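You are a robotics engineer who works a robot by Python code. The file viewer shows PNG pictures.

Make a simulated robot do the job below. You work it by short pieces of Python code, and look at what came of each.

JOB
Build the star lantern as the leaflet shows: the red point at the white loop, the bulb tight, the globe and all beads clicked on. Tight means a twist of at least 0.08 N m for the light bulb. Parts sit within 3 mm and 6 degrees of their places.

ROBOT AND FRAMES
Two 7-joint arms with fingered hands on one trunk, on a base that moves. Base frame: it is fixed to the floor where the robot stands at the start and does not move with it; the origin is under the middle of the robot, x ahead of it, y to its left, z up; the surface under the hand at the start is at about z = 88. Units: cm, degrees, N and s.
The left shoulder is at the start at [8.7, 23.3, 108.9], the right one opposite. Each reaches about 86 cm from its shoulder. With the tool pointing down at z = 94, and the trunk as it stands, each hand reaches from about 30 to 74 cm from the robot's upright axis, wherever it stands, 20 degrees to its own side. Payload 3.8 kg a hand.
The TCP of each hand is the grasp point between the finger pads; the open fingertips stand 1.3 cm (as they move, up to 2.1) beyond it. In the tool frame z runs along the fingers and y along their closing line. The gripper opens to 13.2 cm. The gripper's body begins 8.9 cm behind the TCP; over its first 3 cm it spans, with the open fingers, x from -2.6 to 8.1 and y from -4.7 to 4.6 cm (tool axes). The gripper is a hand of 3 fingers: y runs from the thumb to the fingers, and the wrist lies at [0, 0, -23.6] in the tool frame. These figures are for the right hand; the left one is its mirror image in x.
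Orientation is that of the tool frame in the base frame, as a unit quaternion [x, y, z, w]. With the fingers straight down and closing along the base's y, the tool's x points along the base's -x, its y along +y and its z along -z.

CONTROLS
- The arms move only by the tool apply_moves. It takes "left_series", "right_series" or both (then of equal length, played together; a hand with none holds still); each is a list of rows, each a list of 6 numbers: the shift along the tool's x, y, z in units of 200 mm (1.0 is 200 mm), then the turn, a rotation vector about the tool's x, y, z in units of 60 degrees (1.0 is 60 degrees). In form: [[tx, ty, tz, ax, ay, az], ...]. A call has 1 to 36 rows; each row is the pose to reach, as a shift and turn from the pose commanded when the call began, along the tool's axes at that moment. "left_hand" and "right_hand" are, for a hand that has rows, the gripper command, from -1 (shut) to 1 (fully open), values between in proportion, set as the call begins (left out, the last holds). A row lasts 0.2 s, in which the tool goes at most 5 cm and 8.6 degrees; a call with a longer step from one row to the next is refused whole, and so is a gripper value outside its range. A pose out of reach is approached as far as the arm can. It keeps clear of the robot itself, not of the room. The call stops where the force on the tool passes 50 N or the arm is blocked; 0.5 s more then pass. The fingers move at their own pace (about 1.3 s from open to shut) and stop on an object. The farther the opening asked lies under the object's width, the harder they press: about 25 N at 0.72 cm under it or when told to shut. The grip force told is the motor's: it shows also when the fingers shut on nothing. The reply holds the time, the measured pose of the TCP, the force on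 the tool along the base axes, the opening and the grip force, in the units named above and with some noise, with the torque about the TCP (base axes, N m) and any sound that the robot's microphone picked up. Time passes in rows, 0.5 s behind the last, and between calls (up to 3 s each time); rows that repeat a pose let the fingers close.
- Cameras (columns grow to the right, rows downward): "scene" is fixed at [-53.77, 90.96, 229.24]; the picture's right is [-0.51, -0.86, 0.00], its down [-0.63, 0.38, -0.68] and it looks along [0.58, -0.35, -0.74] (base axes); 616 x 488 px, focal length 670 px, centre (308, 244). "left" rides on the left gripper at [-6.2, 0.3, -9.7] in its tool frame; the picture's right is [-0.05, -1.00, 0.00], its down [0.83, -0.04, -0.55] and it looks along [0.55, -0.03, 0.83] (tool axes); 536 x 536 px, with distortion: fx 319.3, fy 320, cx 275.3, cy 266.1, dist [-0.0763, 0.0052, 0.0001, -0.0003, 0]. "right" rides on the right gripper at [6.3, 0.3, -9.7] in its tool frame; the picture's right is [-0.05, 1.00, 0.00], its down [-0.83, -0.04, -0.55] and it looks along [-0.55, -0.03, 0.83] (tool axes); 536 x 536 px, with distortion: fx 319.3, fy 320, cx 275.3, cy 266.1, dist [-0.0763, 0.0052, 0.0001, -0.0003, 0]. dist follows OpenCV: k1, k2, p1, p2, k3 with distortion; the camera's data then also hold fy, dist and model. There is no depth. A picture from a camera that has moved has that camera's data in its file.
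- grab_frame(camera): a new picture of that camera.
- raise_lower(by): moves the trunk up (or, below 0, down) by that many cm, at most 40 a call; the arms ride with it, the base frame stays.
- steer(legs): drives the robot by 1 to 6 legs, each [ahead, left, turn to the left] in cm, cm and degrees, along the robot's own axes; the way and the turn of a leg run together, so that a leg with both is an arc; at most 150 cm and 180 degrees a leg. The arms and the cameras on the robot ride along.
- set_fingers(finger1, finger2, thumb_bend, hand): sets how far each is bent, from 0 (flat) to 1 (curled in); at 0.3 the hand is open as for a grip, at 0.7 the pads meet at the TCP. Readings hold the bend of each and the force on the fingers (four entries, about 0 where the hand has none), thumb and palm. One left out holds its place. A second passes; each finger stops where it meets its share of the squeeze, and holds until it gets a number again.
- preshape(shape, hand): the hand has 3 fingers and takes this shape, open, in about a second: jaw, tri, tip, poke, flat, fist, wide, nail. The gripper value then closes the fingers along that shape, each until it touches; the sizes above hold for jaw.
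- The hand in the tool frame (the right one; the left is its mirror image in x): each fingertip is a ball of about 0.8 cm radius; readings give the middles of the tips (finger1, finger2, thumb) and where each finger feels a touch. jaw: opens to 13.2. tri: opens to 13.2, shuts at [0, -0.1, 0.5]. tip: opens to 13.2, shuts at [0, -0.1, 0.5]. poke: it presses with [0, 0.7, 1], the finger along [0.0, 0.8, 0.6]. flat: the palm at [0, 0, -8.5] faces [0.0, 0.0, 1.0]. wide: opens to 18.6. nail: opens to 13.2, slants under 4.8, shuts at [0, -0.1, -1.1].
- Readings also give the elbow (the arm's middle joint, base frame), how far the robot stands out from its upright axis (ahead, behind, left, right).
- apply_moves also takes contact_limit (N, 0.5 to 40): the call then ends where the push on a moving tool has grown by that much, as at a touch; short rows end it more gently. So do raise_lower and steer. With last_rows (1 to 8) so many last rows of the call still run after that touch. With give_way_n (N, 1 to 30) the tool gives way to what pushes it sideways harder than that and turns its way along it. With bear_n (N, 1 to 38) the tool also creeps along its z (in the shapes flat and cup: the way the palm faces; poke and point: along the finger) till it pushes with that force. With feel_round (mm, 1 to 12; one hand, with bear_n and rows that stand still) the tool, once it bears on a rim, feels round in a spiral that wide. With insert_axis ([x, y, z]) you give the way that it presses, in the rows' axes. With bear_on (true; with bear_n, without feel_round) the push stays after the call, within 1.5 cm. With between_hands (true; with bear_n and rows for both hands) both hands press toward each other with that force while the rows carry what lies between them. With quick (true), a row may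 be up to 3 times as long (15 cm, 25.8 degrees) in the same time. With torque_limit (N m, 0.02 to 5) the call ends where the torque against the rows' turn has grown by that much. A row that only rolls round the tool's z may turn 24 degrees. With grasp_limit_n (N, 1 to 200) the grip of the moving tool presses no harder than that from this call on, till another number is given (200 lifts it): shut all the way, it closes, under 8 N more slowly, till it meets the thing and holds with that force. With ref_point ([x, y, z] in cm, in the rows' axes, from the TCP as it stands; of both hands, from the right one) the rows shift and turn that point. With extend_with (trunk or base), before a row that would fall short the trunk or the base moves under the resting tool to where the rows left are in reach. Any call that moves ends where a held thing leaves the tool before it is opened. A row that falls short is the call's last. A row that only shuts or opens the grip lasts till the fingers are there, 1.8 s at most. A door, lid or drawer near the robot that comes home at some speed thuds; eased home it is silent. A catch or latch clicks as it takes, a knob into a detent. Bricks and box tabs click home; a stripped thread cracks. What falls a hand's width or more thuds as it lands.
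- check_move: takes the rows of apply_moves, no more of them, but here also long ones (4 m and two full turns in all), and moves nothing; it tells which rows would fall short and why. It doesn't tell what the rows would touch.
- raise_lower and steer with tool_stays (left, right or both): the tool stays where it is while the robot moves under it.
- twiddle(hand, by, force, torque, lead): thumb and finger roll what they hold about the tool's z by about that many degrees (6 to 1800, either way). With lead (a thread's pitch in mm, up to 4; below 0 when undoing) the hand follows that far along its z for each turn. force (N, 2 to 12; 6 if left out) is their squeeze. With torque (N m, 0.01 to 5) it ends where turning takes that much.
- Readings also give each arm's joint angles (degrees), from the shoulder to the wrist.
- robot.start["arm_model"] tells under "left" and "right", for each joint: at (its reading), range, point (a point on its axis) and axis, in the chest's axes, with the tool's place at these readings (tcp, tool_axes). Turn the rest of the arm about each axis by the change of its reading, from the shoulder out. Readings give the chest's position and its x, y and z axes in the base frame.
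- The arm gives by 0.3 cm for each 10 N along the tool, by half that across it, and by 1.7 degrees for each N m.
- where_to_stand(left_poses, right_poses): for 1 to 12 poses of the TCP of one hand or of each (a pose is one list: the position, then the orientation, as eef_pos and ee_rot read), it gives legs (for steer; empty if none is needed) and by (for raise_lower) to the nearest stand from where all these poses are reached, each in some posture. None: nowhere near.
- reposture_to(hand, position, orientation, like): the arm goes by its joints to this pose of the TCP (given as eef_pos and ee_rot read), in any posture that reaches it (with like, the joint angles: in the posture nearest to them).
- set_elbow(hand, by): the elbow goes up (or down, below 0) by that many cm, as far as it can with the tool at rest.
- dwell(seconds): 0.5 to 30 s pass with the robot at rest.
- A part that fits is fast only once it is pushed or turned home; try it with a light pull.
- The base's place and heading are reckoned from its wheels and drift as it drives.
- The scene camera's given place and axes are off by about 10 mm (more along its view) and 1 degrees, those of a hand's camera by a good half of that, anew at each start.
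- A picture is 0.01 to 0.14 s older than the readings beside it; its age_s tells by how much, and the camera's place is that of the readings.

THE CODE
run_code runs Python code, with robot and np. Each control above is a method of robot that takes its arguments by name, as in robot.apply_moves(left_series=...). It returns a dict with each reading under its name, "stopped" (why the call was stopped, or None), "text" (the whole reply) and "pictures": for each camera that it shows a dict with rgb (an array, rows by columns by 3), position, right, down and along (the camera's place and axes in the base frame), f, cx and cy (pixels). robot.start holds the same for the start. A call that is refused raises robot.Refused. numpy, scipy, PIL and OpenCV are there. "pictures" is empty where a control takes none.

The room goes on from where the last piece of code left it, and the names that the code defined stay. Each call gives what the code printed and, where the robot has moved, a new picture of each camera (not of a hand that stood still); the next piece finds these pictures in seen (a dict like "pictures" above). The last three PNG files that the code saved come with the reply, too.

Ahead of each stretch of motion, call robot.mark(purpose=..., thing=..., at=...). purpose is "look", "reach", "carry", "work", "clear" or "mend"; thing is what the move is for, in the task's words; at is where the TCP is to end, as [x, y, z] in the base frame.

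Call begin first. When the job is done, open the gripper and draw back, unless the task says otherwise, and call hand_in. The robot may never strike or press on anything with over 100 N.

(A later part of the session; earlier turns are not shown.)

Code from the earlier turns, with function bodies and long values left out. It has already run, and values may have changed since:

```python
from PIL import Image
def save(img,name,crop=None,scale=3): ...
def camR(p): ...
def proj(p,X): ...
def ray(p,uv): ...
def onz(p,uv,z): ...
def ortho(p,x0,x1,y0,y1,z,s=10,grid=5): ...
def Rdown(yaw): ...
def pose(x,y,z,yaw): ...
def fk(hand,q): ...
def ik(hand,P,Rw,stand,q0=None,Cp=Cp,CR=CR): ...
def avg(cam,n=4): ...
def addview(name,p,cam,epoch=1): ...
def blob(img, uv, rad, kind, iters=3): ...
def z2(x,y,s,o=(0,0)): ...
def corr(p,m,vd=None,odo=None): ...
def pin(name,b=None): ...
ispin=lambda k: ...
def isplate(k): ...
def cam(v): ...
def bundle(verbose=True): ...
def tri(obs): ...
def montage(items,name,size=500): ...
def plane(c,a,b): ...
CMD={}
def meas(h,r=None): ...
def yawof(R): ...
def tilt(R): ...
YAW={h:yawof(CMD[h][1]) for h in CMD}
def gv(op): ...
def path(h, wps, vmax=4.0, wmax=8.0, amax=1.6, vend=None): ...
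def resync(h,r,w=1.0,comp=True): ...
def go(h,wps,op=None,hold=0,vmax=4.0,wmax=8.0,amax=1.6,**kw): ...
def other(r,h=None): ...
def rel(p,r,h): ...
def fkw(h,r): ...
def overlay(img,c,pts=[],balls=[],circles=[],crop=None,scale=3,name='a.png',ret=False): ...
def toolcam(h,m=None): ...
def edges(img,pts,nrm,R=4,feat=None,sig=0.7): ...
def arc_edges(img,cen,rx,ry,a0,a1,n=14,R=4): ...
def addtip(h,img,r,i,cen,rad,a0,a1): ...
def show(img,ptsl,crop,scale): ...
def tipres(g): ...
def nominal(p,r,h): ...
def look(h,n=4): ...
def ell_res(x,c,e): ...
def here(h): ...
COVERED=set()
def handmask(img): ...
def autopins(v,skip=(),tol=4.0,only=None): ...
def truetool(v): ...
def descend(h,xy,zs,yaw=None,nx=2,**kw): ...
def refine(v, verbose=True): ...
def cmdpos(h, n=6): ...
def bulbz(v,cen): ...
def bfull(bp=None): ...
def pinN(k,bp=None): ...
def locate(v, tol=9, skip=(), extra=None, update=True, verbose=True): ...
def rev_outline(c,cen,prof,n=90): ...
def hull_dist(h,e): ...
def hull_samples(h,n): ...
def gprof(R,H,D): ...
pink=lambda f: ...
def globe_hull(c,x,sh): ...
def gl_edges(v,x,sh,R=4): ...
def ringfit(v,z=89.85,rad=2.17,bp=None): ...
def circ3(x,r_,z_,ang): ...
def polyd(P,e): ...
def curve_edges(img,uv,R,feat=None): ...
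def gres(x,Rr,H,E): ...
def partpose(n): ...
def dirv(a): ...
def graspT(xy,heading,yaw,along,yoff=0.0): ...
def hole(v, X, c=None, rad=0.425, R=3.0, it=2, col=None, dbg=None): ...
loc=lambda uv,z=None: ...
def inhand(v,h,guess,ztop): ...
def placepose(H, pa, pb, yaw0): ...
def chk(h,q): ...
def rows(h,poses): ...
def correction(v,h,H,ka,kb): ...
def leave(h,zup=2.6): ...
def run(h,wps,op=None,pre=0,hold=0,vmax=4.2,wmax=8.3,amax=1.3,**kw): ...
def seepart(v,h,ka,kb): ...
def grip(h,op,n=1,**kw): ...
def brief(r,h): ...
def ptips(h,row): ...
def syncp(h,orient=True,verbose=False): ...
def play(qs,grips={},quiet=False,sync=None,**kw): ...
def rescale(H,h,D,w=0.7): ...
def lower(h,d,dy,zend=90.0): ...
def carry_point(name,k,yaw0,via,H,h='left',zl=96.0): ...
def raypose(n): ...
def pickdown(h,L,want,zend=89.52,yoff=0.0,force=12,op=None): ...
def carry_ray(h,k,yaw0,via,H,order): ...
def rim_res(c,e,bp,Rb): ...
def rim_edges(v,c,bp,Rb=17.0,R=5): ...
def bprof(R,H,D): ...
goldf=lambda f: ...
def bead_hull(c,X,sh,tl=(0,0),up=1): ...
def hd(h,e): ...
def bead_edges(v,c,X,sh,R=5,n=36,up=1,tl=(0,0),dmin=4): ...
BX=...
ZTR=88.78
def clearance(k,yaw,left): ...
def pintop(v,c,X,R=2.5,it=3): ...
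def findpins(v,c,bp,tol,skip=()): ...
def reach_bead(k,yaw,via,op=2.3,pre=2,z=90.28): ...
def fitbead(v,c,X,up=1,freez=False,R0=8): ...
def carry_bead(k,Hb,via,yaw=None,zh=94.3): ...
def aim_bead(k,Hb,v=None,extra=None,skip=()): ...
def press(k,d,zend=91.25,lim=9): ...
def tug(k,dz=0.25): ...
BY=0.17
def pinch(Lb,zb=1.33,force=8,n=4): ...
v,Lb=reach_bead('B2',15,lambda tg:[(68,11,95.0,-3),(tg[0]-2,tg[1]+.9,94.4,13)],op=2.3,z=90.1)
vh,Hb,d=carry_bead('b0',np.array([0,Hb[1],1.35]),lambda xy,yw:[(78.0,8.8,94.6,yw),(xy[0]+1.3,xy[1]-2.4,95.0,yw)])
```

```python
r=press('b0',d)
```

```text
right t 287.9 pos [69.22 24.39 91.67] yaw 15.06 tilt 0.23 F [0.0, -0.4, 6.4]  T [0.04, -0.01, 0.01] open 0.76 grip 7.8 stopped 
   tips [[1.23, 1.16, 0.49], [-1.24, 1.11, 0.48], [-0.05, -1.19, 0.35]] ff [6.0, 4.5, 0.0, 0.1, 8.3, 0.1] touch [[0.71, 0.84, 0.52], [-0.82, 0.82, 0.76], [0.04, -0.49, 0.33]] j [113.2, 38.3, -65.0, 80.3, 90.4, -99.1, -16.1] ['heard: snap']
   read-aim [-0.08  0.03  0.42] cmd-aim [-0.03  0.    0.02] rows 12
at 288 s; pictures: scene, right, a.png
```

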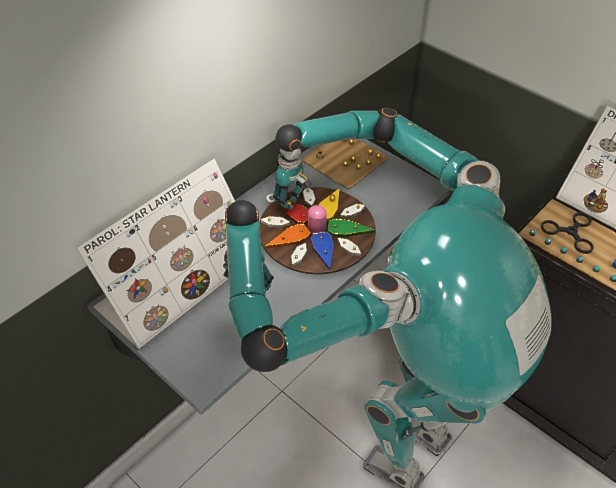

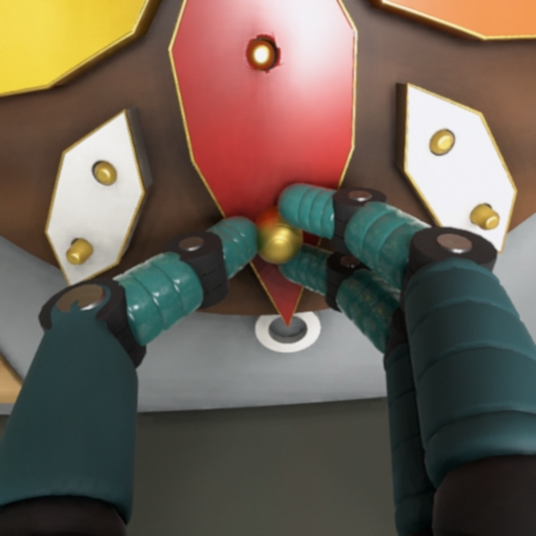

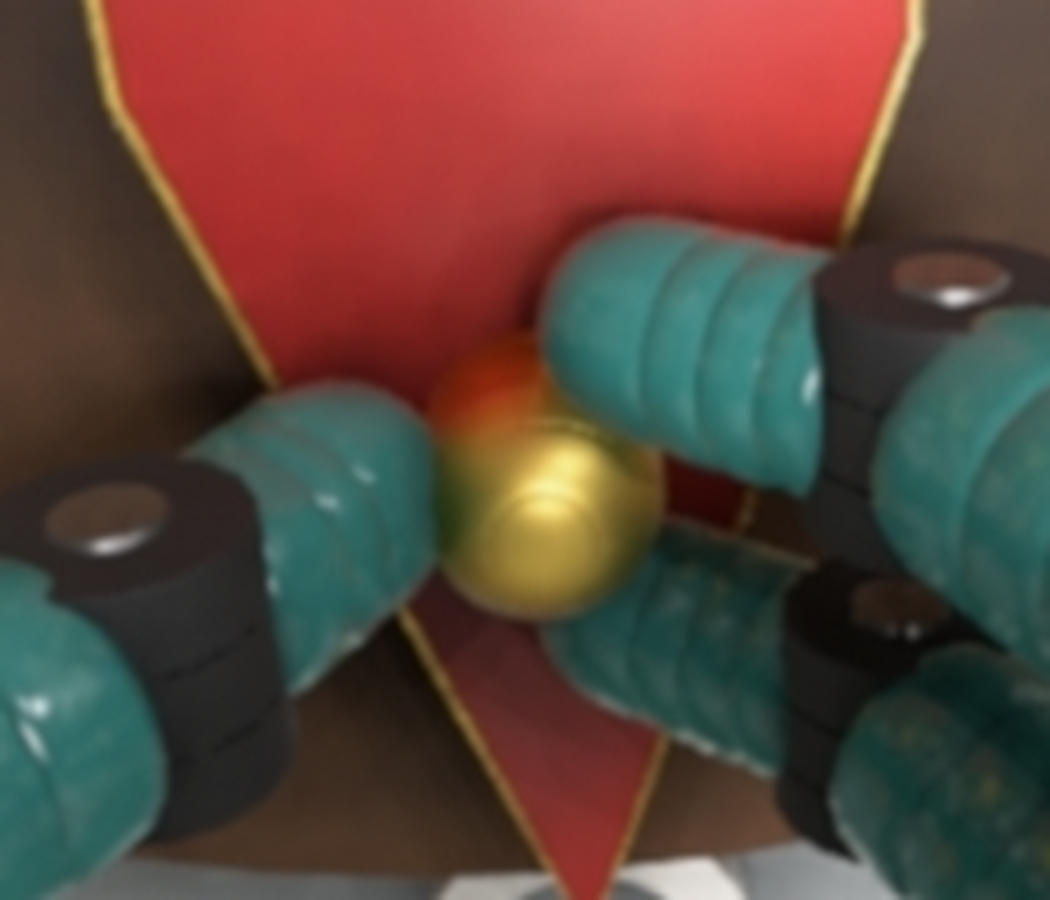

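```python
print(tug('b0',0.2))
left=['B3','B4','B5','B6','B7','B8','B9','B10']
for k in left:
    print(k,[(y,round(clearance(k,y,left),2)) for y in range(0,91,10)])
```

```text
right t 288.9 pos [69.27 24.23 91.83] yaw 15.06 tilt 0.26 F [-0.4, 0.7, -4.0] [-0.3, 0.65, -3.38] T [-0.01, 0.01, -0.03] open 0.88 grip 7.5 stopped 
   tips [[1.12, 1.29, 0.52], [-1.24, 1.11, 0.48], [-0.05, -1.19, 0.35]] ff [4.6, 3.0, 0.0, 0.0, 4.7, 0.1] touch [[0.68, 0.94, 0.47], [-0.82, 0.88, 0.46], [-0.07, -0.51, 0.5]] j [113.4, 38.3, -64.9, 80.2, 90.6, -99.5, -16.1] []
   read-aim [ 0.01 -0.13 -0.1 ] cmd-aim [-0.03 -0.02  0.02] rows 4
-3.38
B3 [(0, np.float64(-0.86)), (10, np.float64(-1.11)), (20, np.float64(-0.95)), (30, np.float64(-0.54)), (40, np.float64(-0.06)), (50, np.float64(0.43)), (60, np.float64(0.85)), (70, np.float64(0.9)), (80, np.float64(0.52)), (90, np.float64(0.23))]
B4 [(0, np.float64(-0.5)), (10, np.float64(-0.1)), (20, np.float64(-0.41)), (30, np.float64(-0.74)), (40, np.float64(-0.86)), (50, np.float64(-0.7)), (60, np.float64(-0.35)), (70, np.float64(-0.12)), (80, np.float64(0.21)), (90, np.float64(0.09))]
B5 [(0, np.float64(-0.66)), (10, np.float64(-0.62)), (20, np.float64(-0.32)), (30, np.float64(0.1)), (40, np.float64(0.58)), (50, np.float64(0.49)), (60, np.float64(0.03)), (70, np.float64(-0.36)), (80, np.float64(-0.58)), (90, np.float64(-0.53))]
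B6 [(0, np.float64(0.08)), (10, np.float64(-0.03)), (20, np.float64(-0.28)), (30, np.float64(-0.43)), (40, np.float64(-0.36)), (50, np.float64(-0.09)), (60, np.float64(0.28)), (70, np.float64(0.6)), (80, np.float64(0.93)), (90, np.float64(1.29))]
B7 [(0, np.float64(0.21)), (10, np.float64(0.57)), (20, np.float64(0.49)), (30, np.float64(0.28)), (40, np.float64(0.23)), (50, np.float64(0.35)), (60, np.float64(0.62)), (70, np.float64(0.36)), (80, np.float64(-0.11)), (90, np.float64(-0.59))]
B8 [(0, np.float64(1.08)), (10, np.float64(0.86)), (20, np.float64(0.77)), (30, np.float64(0.56)), (40, np.float64(0.2)), (50, np.float64(-0.13)), (60, np.float64(-0.44)), (70, np.float64(-0.82)), (80, np.float64(-1.04)), (90, np.float64(-0.93))]
B9 [(0, np.float64(-0.2)), (10, np.float64(0.16)), (20, np.float64(0.52)), (30, np.float64(0.88)), (40, np.float64(1.22)), (50, np.float64(1.1)), (60, np.float64(0.73)), (70, np.float64(0.34)), (80, np.float64(-0.05)), (90, np.float64(-0.48))]
B10 [(0, np.float64(1.12)), (10, np.float64(1.2)), (20, np.float64(0.86)), (30, np.float64(0.5)), (40, np.float64(0.14)), (50, np.float64(-0.22)), (60, np.float64(-0.55)), (70, np.float64(-0.85)), (80, np.float64(-1.24)), (90, np.float64(-1.33))]
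at 289 s; pictures: scene
```

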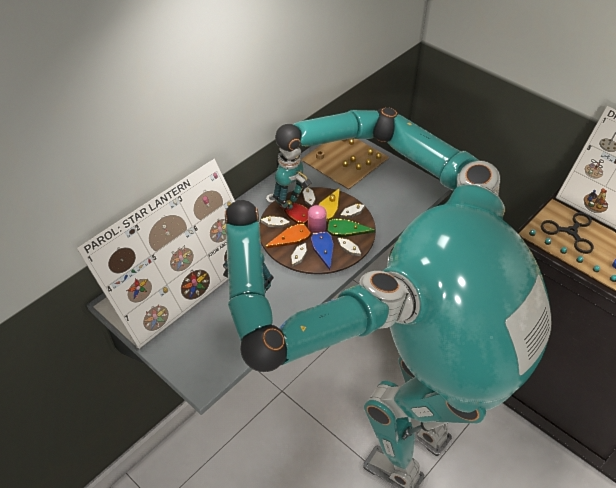

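```python
COVERED.add('b0')
v,Lb=reach_bead('B7',17,lambda tg:[(70.3,20.5,95.2,15.5),(tg[0]-0.5,tg[1]+3.2,94.6,17)],op=2.3,z=90.1)
```

```text
17 rows: every row is in reach
right t 293.6 pos [ 75.51 -11.34  90.11] yaw 17.02 tilt 0.23 F [0.7, 0.0, -0.5]  T [0.01, -0.02, 0.05] open 2.29 grip 0.0 stopped 
   tips [[1.12, 1.89, 0.44], [-1.28, 1.94, 0.56], [-0.04, -1.92, 0.34]] ff [0.0, 0.0, 0.0, 0.0, 0.1, 0.1] touch None j [89.6, 95.0, -57.0, 107.0, 100.0, -90.1, -49.0] []
   read-aim [0.06 0.05 0.01] cmd-aim [-0.01 -0.06 -0.05] rows 17
  bead fit n 40 res 1.04 mean 0.33
bead B7 [ 75.28 -11.18  88.78] moved [-0.13  0.05] in tool [0.13 0.24 1.29]
at 294 s; pictures: scene, right, a.png
```

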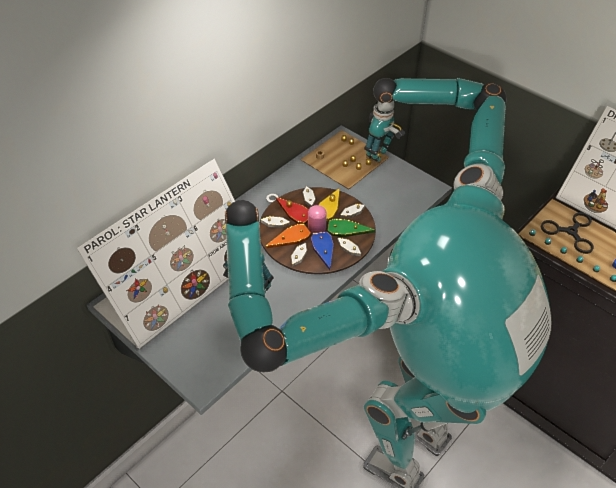

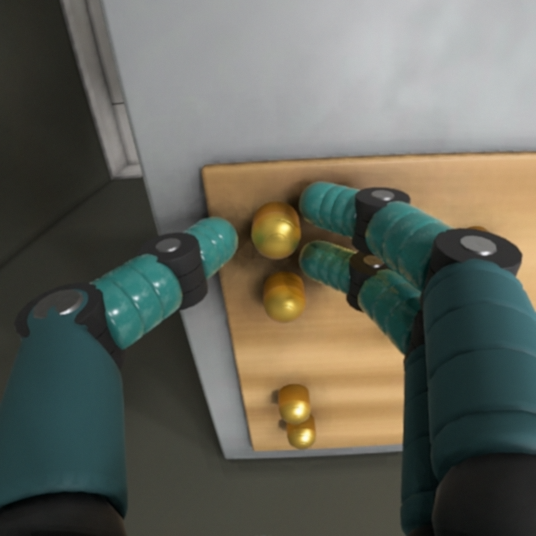

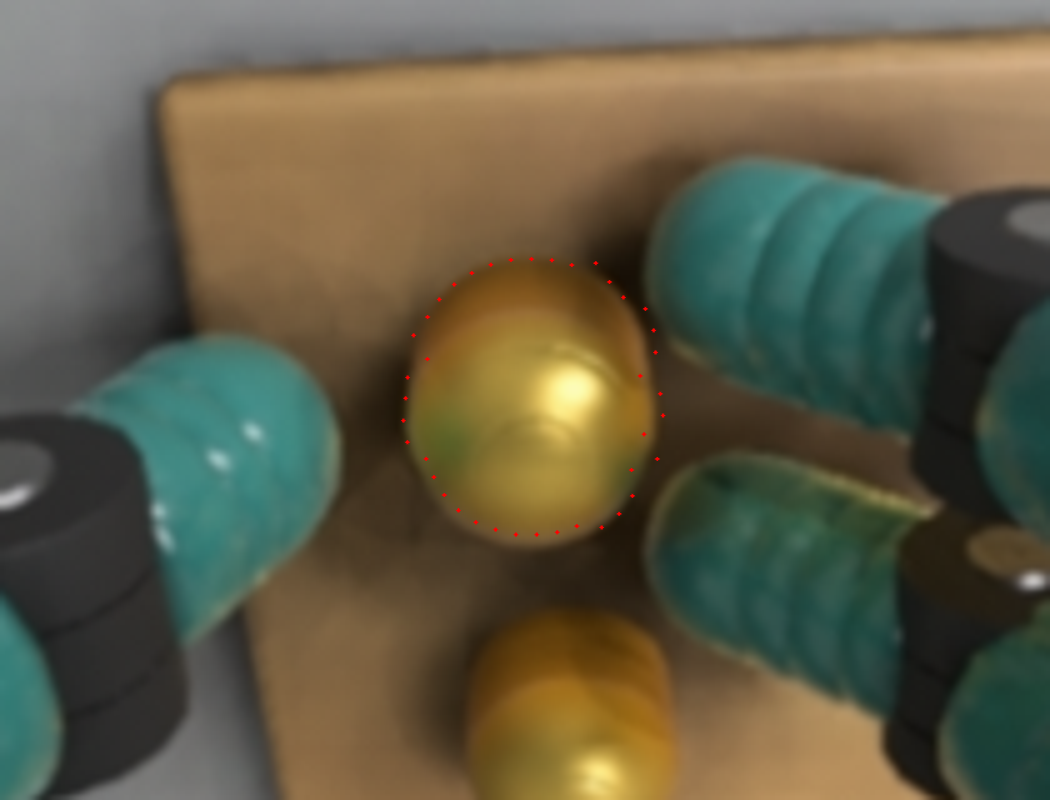

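```python
v,Hb=pinch(Lb)
```

```text
right t 294.9 pos [ 75.36 -11.4   90.25] yaw 17.02 tilt 0.23 F [0.3, 0.6, 0.2] [0.04, -0.07, 0.12] T [-0.01, -0.01, 0.01] open 0.9 grip 7.8 stopped 
   tips [[1.21, 1.17, 0.48], [-1.24, 1.17, 0.5], [0.0, -1.29, 0.43]] ff [2.9, 3.4, 0.0, 0.0, 6.1, 0.1] touch [[0.75, 0.68, 0.62], [-0.71, 0.86, 0.54], [-0.14, -0.65, 0.46]] j [89.7, 95.2, -56.9, 107.4, 100.1, -90.2, -48.7] []
   read-aim [0.06 0.02 0.16] cmd-aim [0.04 0.04 0.02] rows 4
  bead fit n 23 res 0.59 mean 0.07
in hand [-0.01  0.12  1.42]
at 295 s; pictures: scene, right, b.png
```

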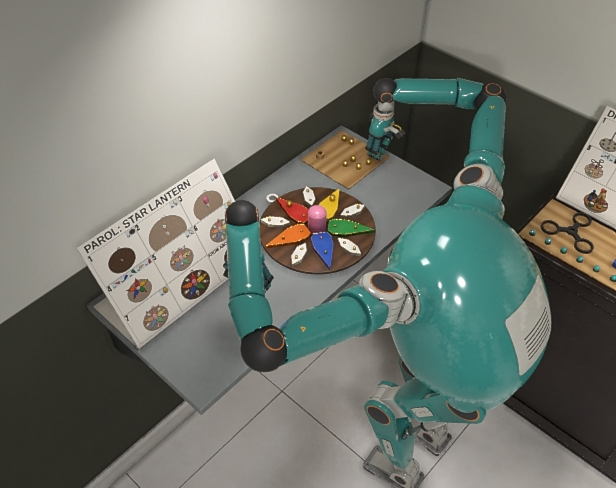

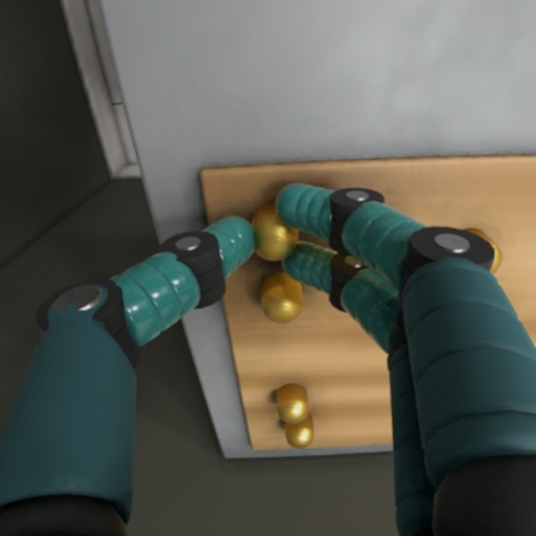

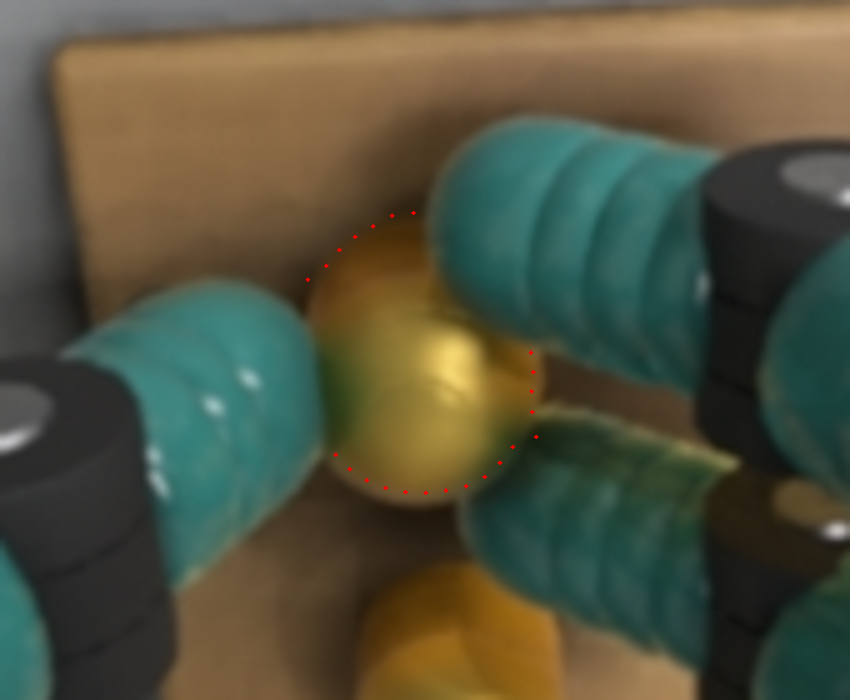

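```python
vh,Hb,d=carry_bead('b3',np.array([0,Hb[1],1.42]),lambda xy,yw:[(73.0,-8.6,94.6,19),(xy[0]+2.0,xy[1]-2.0,95.0,yw)],yaw=30)
```

```text
15 rows: every row is in reach
right t 298.1 pos [52.12 12.61 94.3 ] yaw 29.80 tilt 0.00 F [-0.5, 0.4, -0.2]  T [-0.01, 0.01, -0.01] open 0.81 grip 8.2 stopped 
   tips [[1.21, 1.17, 0.48], [-1.19, 1.17, 0.56], [0.0, -1.29, 0.43]] ff [3.4, 4.1, 0.0, 0.0, 6.5, 0.1] touch [[0.66, 0.66, 0.6], [-0.81, 0.81, 0.6], [-0.16, -0.54, 0.43]] j [112.6, 53.1, -60.0, 129.1, 103.9, -98.0, 5.1] []
   read-aim [0.08 0.17 0.  ] cmd-aim [0.03 0.02 0.02] rows 15
  bead fit n 16 res 0.51 mean 0.23
in hand [-0.03  0.12  1.42] was [0.   0.12 1.42]
right70 pins ['a3', 'a4', 'b2', 'c2', 'd2'] board [58.67 21.46 17.06] moved [0.07 0.13 0.04] vd [0.02 0.   0.  ] rms 0.26 []
correction [ 0.05 -0.03] tool z 94.30 tilt 0.02 true-cmd [-0.03  0.12 -0.03]
at 298 s; pictures: scene, right, a.png
```

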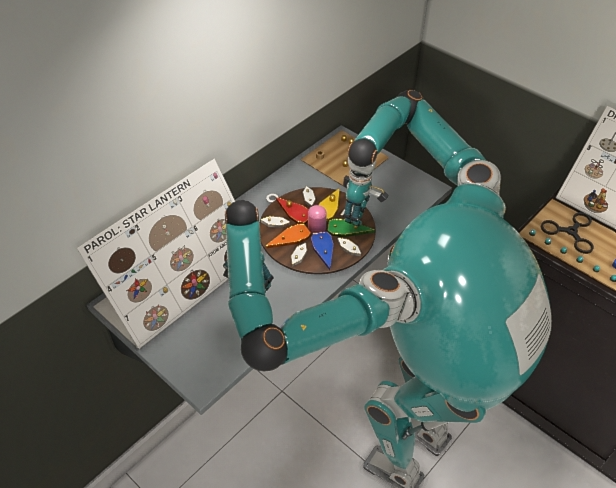

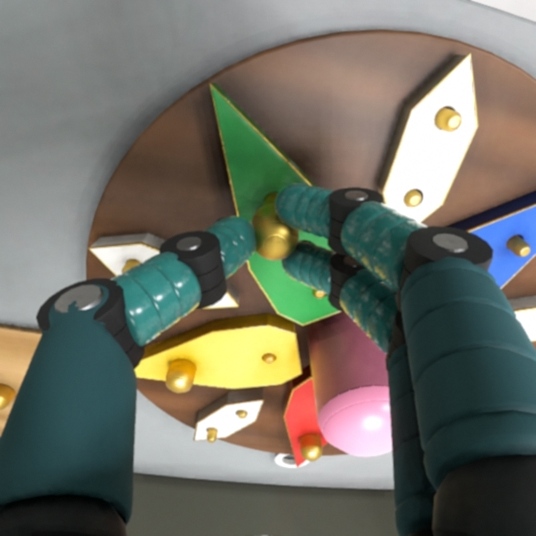

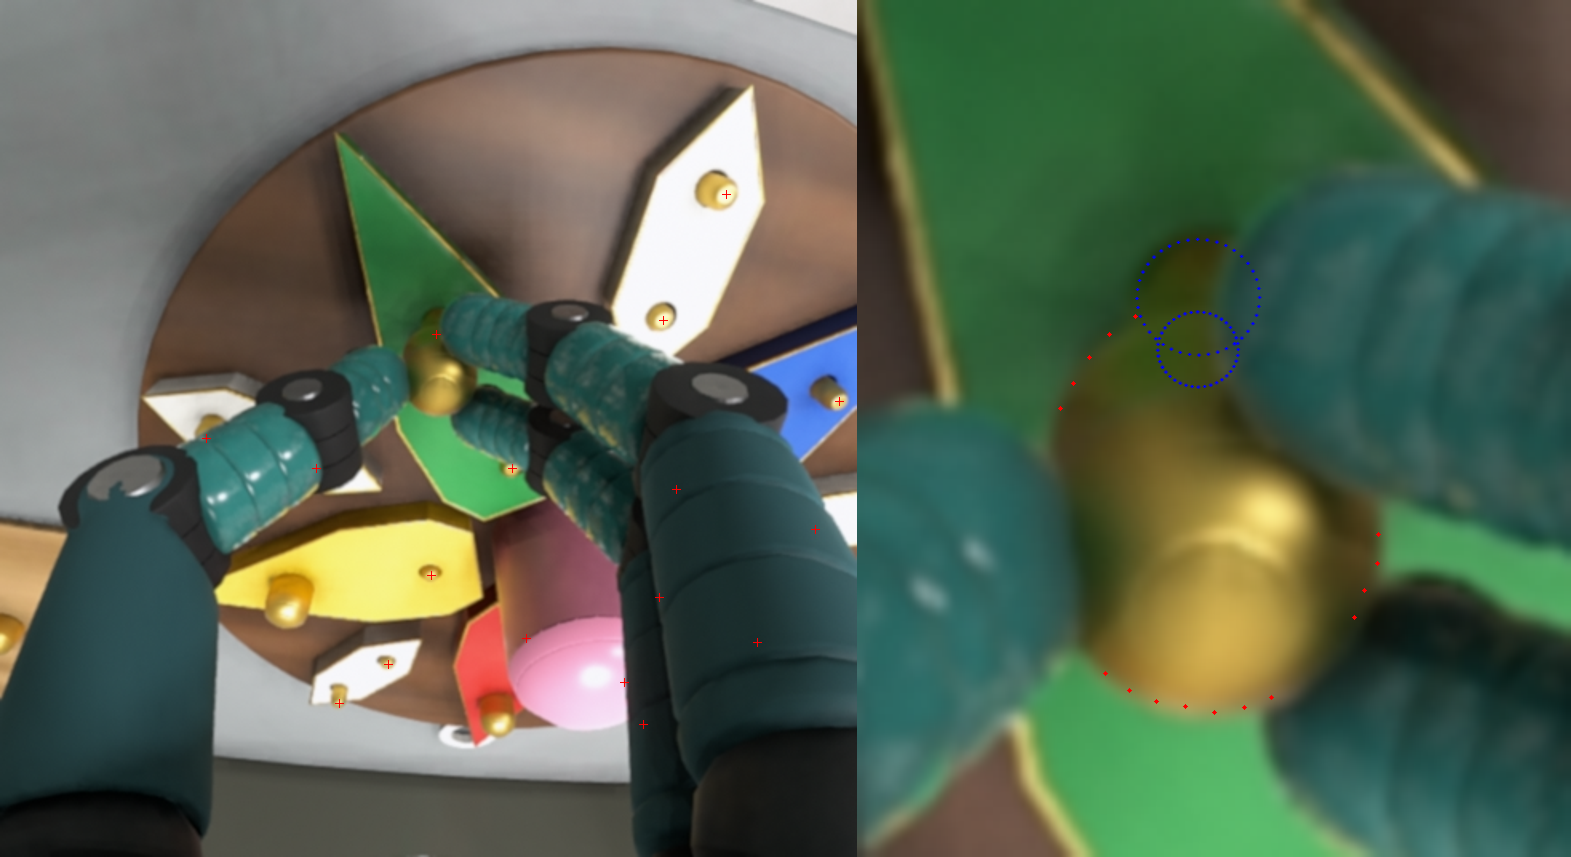

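```python
def snapped(r): return 'snap' in r['text'] or 'click' in r['text']
r=press('b3',d,zend=91.3)
if snapped(r): print('pull',tug('b3',0.18))
```

```text
right t 300.9 pos [52.16 12.37 91.8 ] yaw 29.80 tilt 0.16 F [-0.2, -0.4, 7.2]  T [-0.02, -0.04, 0.02] open 0.81 grip 8.6 stopped 
   tips [[1.21, 1.17, 0.48], [-1.18, 1.19, 0.48], [0.0, -1.29, 0.43]] ff [4.1, 5.6, 0.0, 0.0, 9.8, 0.0] touch [[0.65, 0.77, 0.42], [-0.73, 0.81, 0.42], [-0.1, -0.7, 0.41]] j [109.6, 52.8, -62.0, 130.3, 99.8, -96.4, 5.1] ['heard: snap']
   read-aim [ 0.04 -0.06  0.41] cmd-aim [ 0.03 -0.01  0.01] rows 12
right t 301.8 pos [52.14 12.4  92.08] yaw 29.80 tilt 0.00 F [1.2, 0.7, -2.6] [2.17, 0.29, -2.69] T [0.01, 0.01, 0.03] open 0.79 grip 8.3 stopped 
   tips [[1.22, 1.06, 0.52], [-1.18, 1.19, 0.48], [0.0, -1.29, 0.43]] ff [3.2, 4.7, 0.0, 0.0, 6.2, 0.0] touch [[0.68, 0.66, 0.76], [-0.73, 0.81, 0.74], [-0.12, -0.79, 0.55]] j [109.9, 52.7, -61.8, 130.3, 100.2, -96.6, 5.3] []
   read-aim [-0.   -0.02  0.03] cmd-aim [-0.   -0.    0.02] rows 4
pull -2.69
at 302 s; pictures: scene, right, a.png
```

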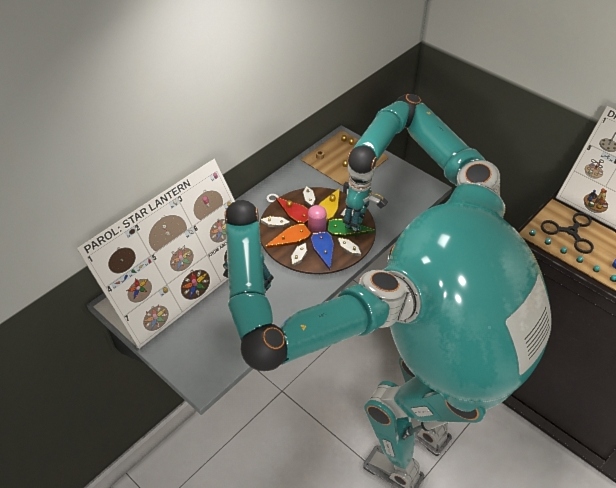

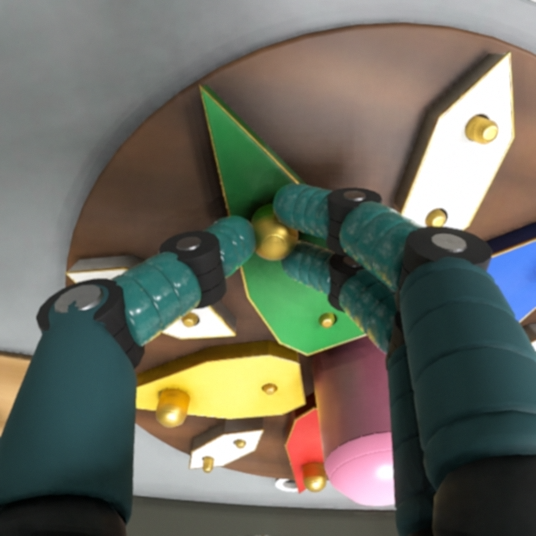

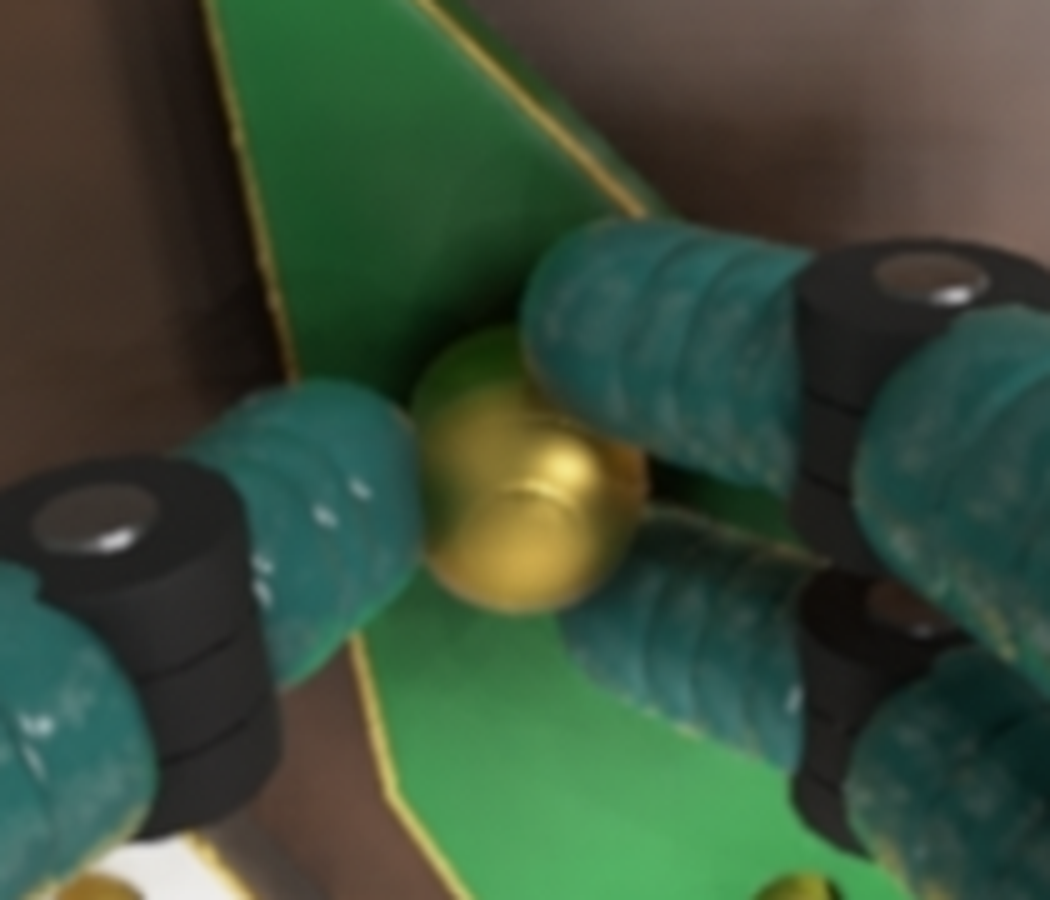

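```python
COVERED.add('b3')
for k in ['B3','B4','B5','B6','B8','B9','B10']: BX[k]=BX[k]+np.array([-0.12,0.0])
v,Lb=reach_bead('B8',24,lambda tg:[(54.8,10.0,95.2,29),(tg[0]-2.4,tg[1]+2.1,94.6,24)],op=2.3,z=90.05)
```

```text
17 rows: every row is in reach
right t 306.4 pos [ 78.43 -10.39  90.  ] yaw 24.13 tilt 0.23 F [-0.2, 0.3, 1.6]  T [0.02, 0.02, 0.0] open 2.23 grip 0.2 stopped 
   tips [[1.21, 1.93, 0.53], [-1.09, 2.01, 0.5], [-0.03, -1.96, 0.41]] ff [0.3, 1.4, 0.0, 0.0, 0.0, 0.0] touch [None, [-1.14, 1.94, 1.49], None] j [90.6, 89.9, -56.7, 100.1, 97.7, -92.2, -58.2] []
   read-aim [ 0.07 -0.09 -0.05] cmd-aim [ 0.02  0.01 -0.04] rows 17
  bead fit n 40 res 0.77 mean -0.32
bead B8 [ 78.38 -10.23  88.78] moved [ 0.09 -0.08] in tool [-0.02  0.11  1.22]
at 306 s; pictures: scene, right, a.png
```

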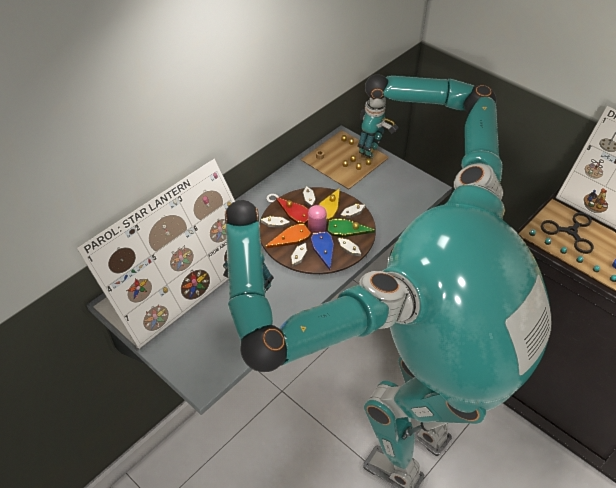

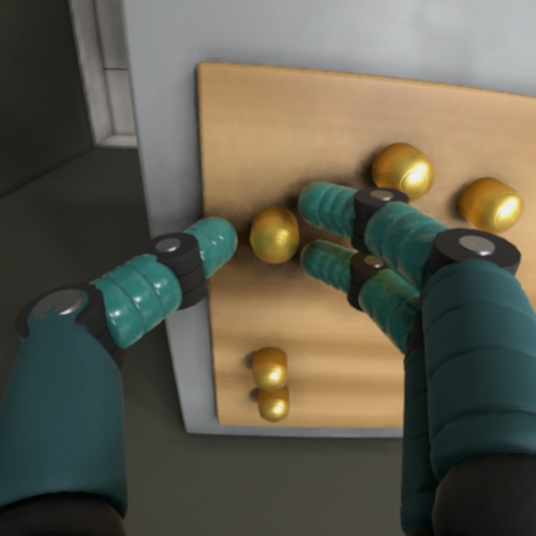

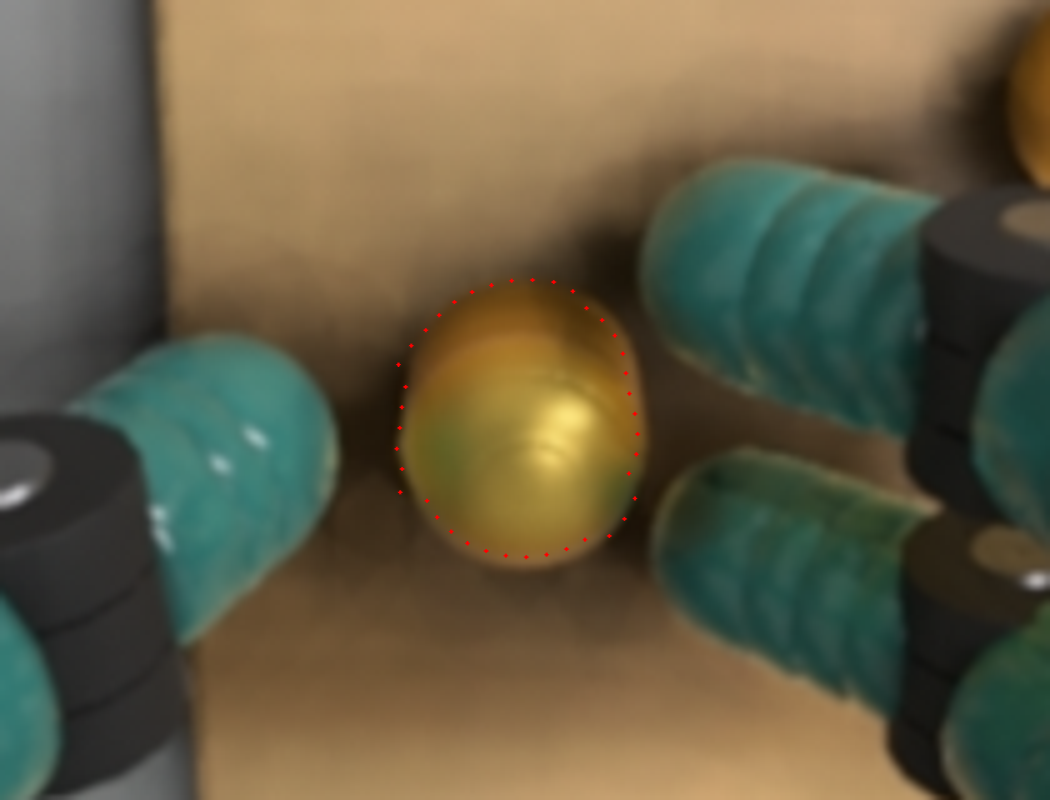

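```python
d_=np.array([Lb[0],Lb[1]-BY,-0.06]); p=CMD['right'][0]+CMD['right'][1].apply(d_); print(d_,BY)
r=play({'right':[np.r_[p,YAW['right']]]*4},{'right':-1.0},grasp_limit_n=8)
v=look('right'); t,R=truetool(v); z=t[2]-ZTR
Hb,e=fitbead(v,toolcam('right'),[0,BY,z],up=-1,R0=6); print('in hand',Hb)
Image.fromarray(show(v['p']['rgb'],[e],(190,160,360,300),5)).save('b.png')
```

```text
[-0.02 -0.06 -0.06] 0.17
right t 307.7 pos [ 78.45 -10.44  89.97] yaw 24.01 tilt 0.16 F [0.5, -0.3, 1.1] [-0.36, 0.56, 1.36] T [0.03, -0.04, 0.02] open 0.9 grip 7.8 stopped 
   tips [[1.15, 1.19, 0.47], [-1.27, 1.24, 0.54], [0.02, -1.23, 0.36]] ff [3.4, 4.4, 0.1, 0.1, 7.0, 0.0] touch [[0.68, 0.81, 0.55], [-0.83, 0.93, 0.59], [-0.02, -0.72, 0.49]] j [90.6, 90.0, -56.7, 100.1, 97.6, -92.1, -58.2] []
   read-aim [ 0.02 -0.11 -0.1 ] cmd-aim [-0.05 -0.06 -0.02] rows 4
  bead fit n 23 res 0.65 mean 0.22
in hand [0.04 0.12 1.19]
at 308 s; pictures: scene, right, b.png
```

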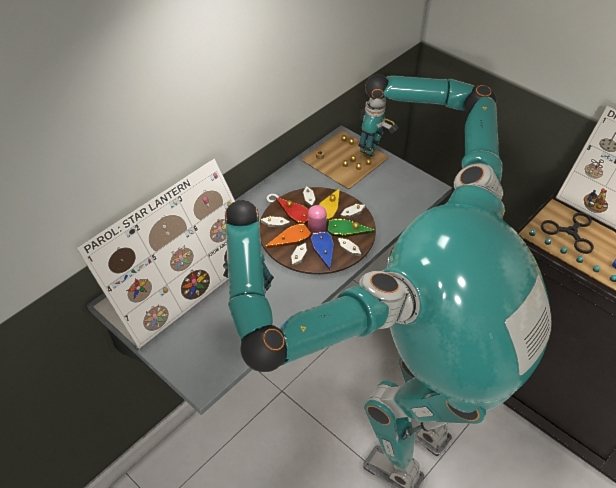

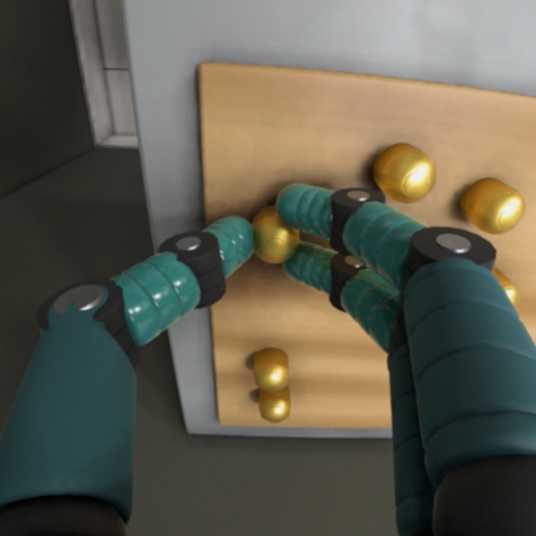

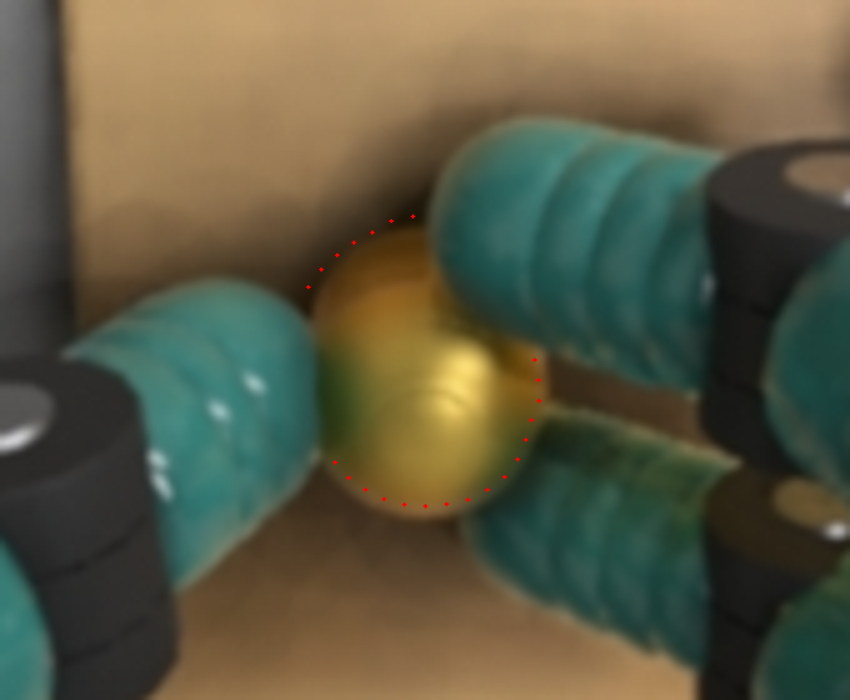

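```python
vh,Hb,d=carry_bead('b2',np.array([0,0.14,1.28]),lambda xy,yw:[(75.6,-8.0,94.6,25),(53.0,12.5,95.4,34),(48.6,21.5,95.0,yw)],yaw=38)
```

```text
18 rows: every row is in reach
right t 311.7 pos [48.46 24.93 94.28] yaw 38.17 tilt 0.16 F [-0.3, 1.0, -0.7]  T [-0.01, 0.03, 0.01] open 0.84 grip 7.9 stopped 
   tips [[1.15, 1.19, 0.47], [-1.27, 1.24, 0.54], [0.02, -1.23, 0.36]] ff [4.0, 4.4, 0.0, 0.1, 6.7, 0.1] touch [[0.56, 0.8, 0.53], [-0.69, 0.87, 0.46], [0.04, -0.61, 0.45]] j [119.5, 30.6, -65.3, 108.6, 99.3, -97.8, -0.8] []
   read-aim [ 0.15  0.08 -0.02] cmd-aim [ 0.03  0.01 -0.04] rows 18
  bead fit n 18 res 0.73 mean 0.13
in hand [-0.11  0.19  1.28] was [0.   0.14 1.28]
right74 pins ['a1', 'a3', 'a4', 'b1', 'c1', 'c2', 'd2'] board [58.7  21.48 16.93] moved [ 0.07  0.1  -0.11] vd [-0.02  0.12  0.06] rms 0.41 [('a3', [0.4, -1.0])]
correction [-0.1  -0.05] tool z 94.25 tilt 0.08 true-cmd [ 0.09  0.05 -0.01]
at 312 s; pictures: scene, right, a.png
```

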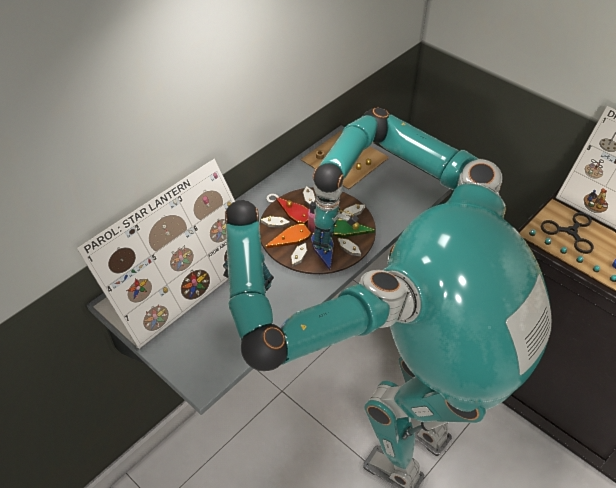

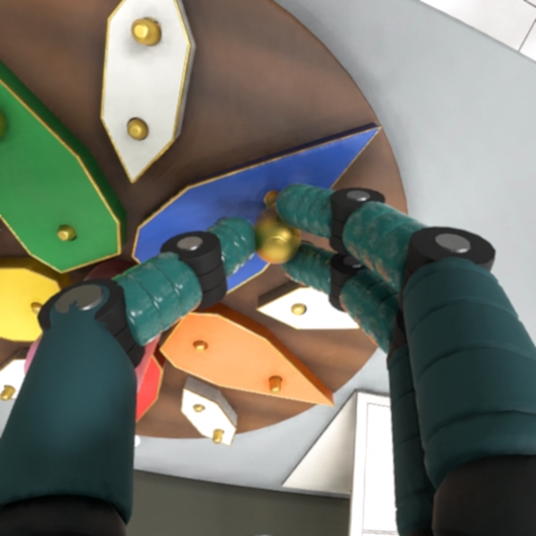

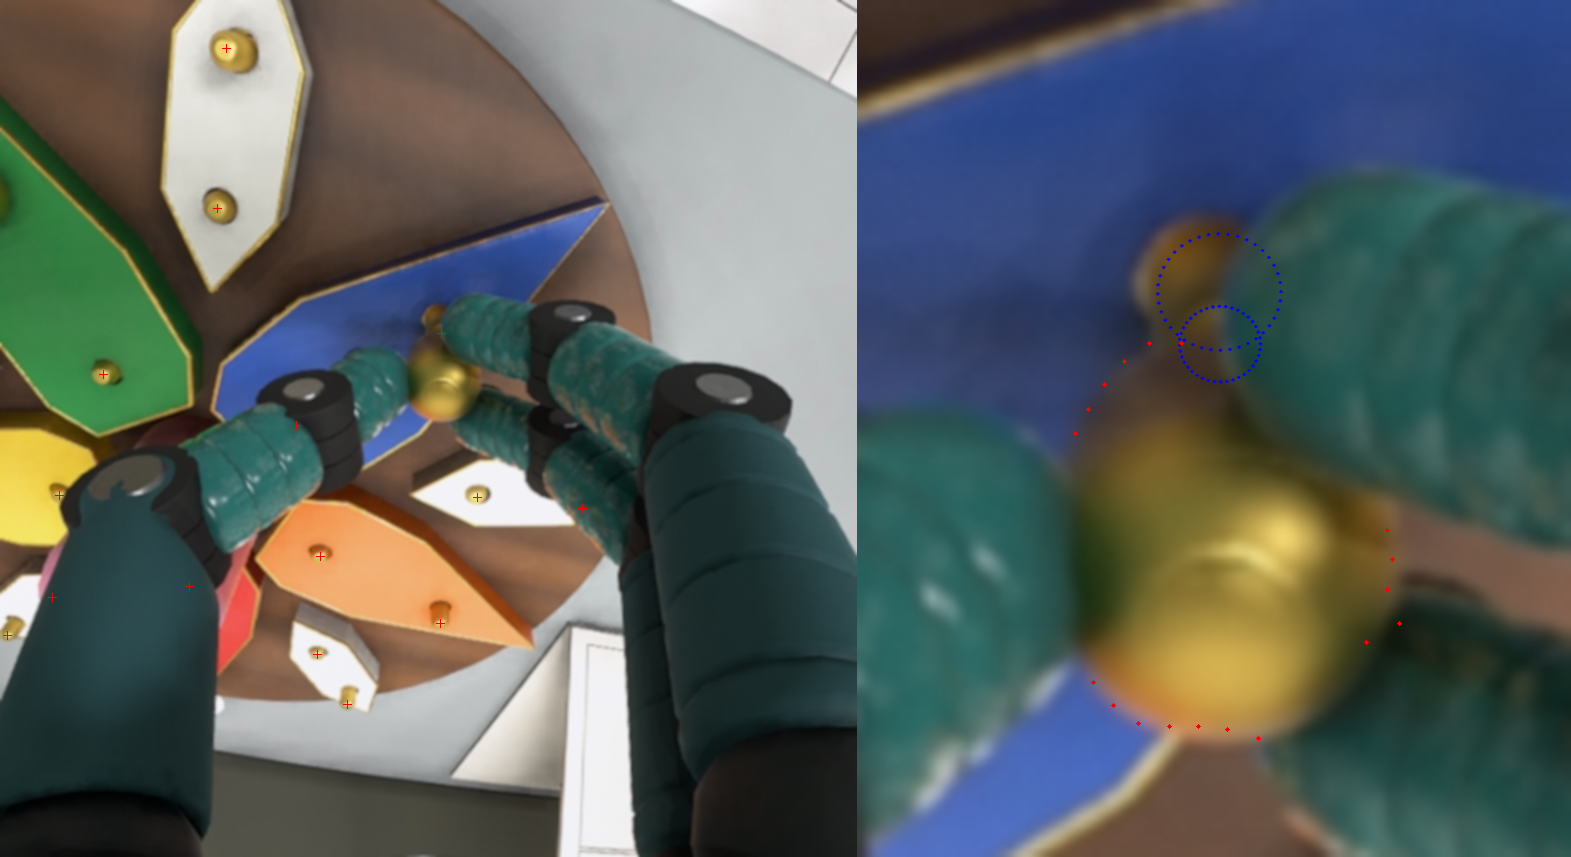

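```python
v=look('right',10)
vh,Hb2,d=aim_bead('b2',np.array([0,0.17,1.28]),v=v,skip=['a3','a4'])
P=pinN('b2',v['bp'])
a=overlay(v['p']['rgb'],cam(v),circles=[(P,0.25),(P-[0,0,0.85],0.4),(P-[0,0,0.25],0.4)],crop=(245,175,305,235),scale=12,ret=True)
P2=pinN('d2',v['bp']); u=proj(cam(v),P2)[0]
b=overlay(v['p']['rgb'],cam(v),circles=[(P2,0.25),(P2-[0,0,0.85],0.4),(P2-[0,0,0.25],0.4)],crop=(int(u[0])-30,0,int(u[0])+30,60),scale=12,ret=True)
Image.fromarray(np.hstack([a,b])).save('b.png')
```

```text
bead fit n 18 res 0.73 mean 0.16
in hand [-0.11  0.19  1.28] was [0.   0.17 1.28]
right75 pins ['a1', 'b1', 'c1', 'c2', 'd2'] board [58.7  21.48 16.98] moved [ 0.04  0.06 -0.01] vd [-0.01 -0.    0.02] rms 0.19 []
correction [-0.1  -0.06] tool z 94.26 tilt 0.20 true-cmd [0.09 0.05 0.  ]
at 312 s; pictures: a.png, b.png
```

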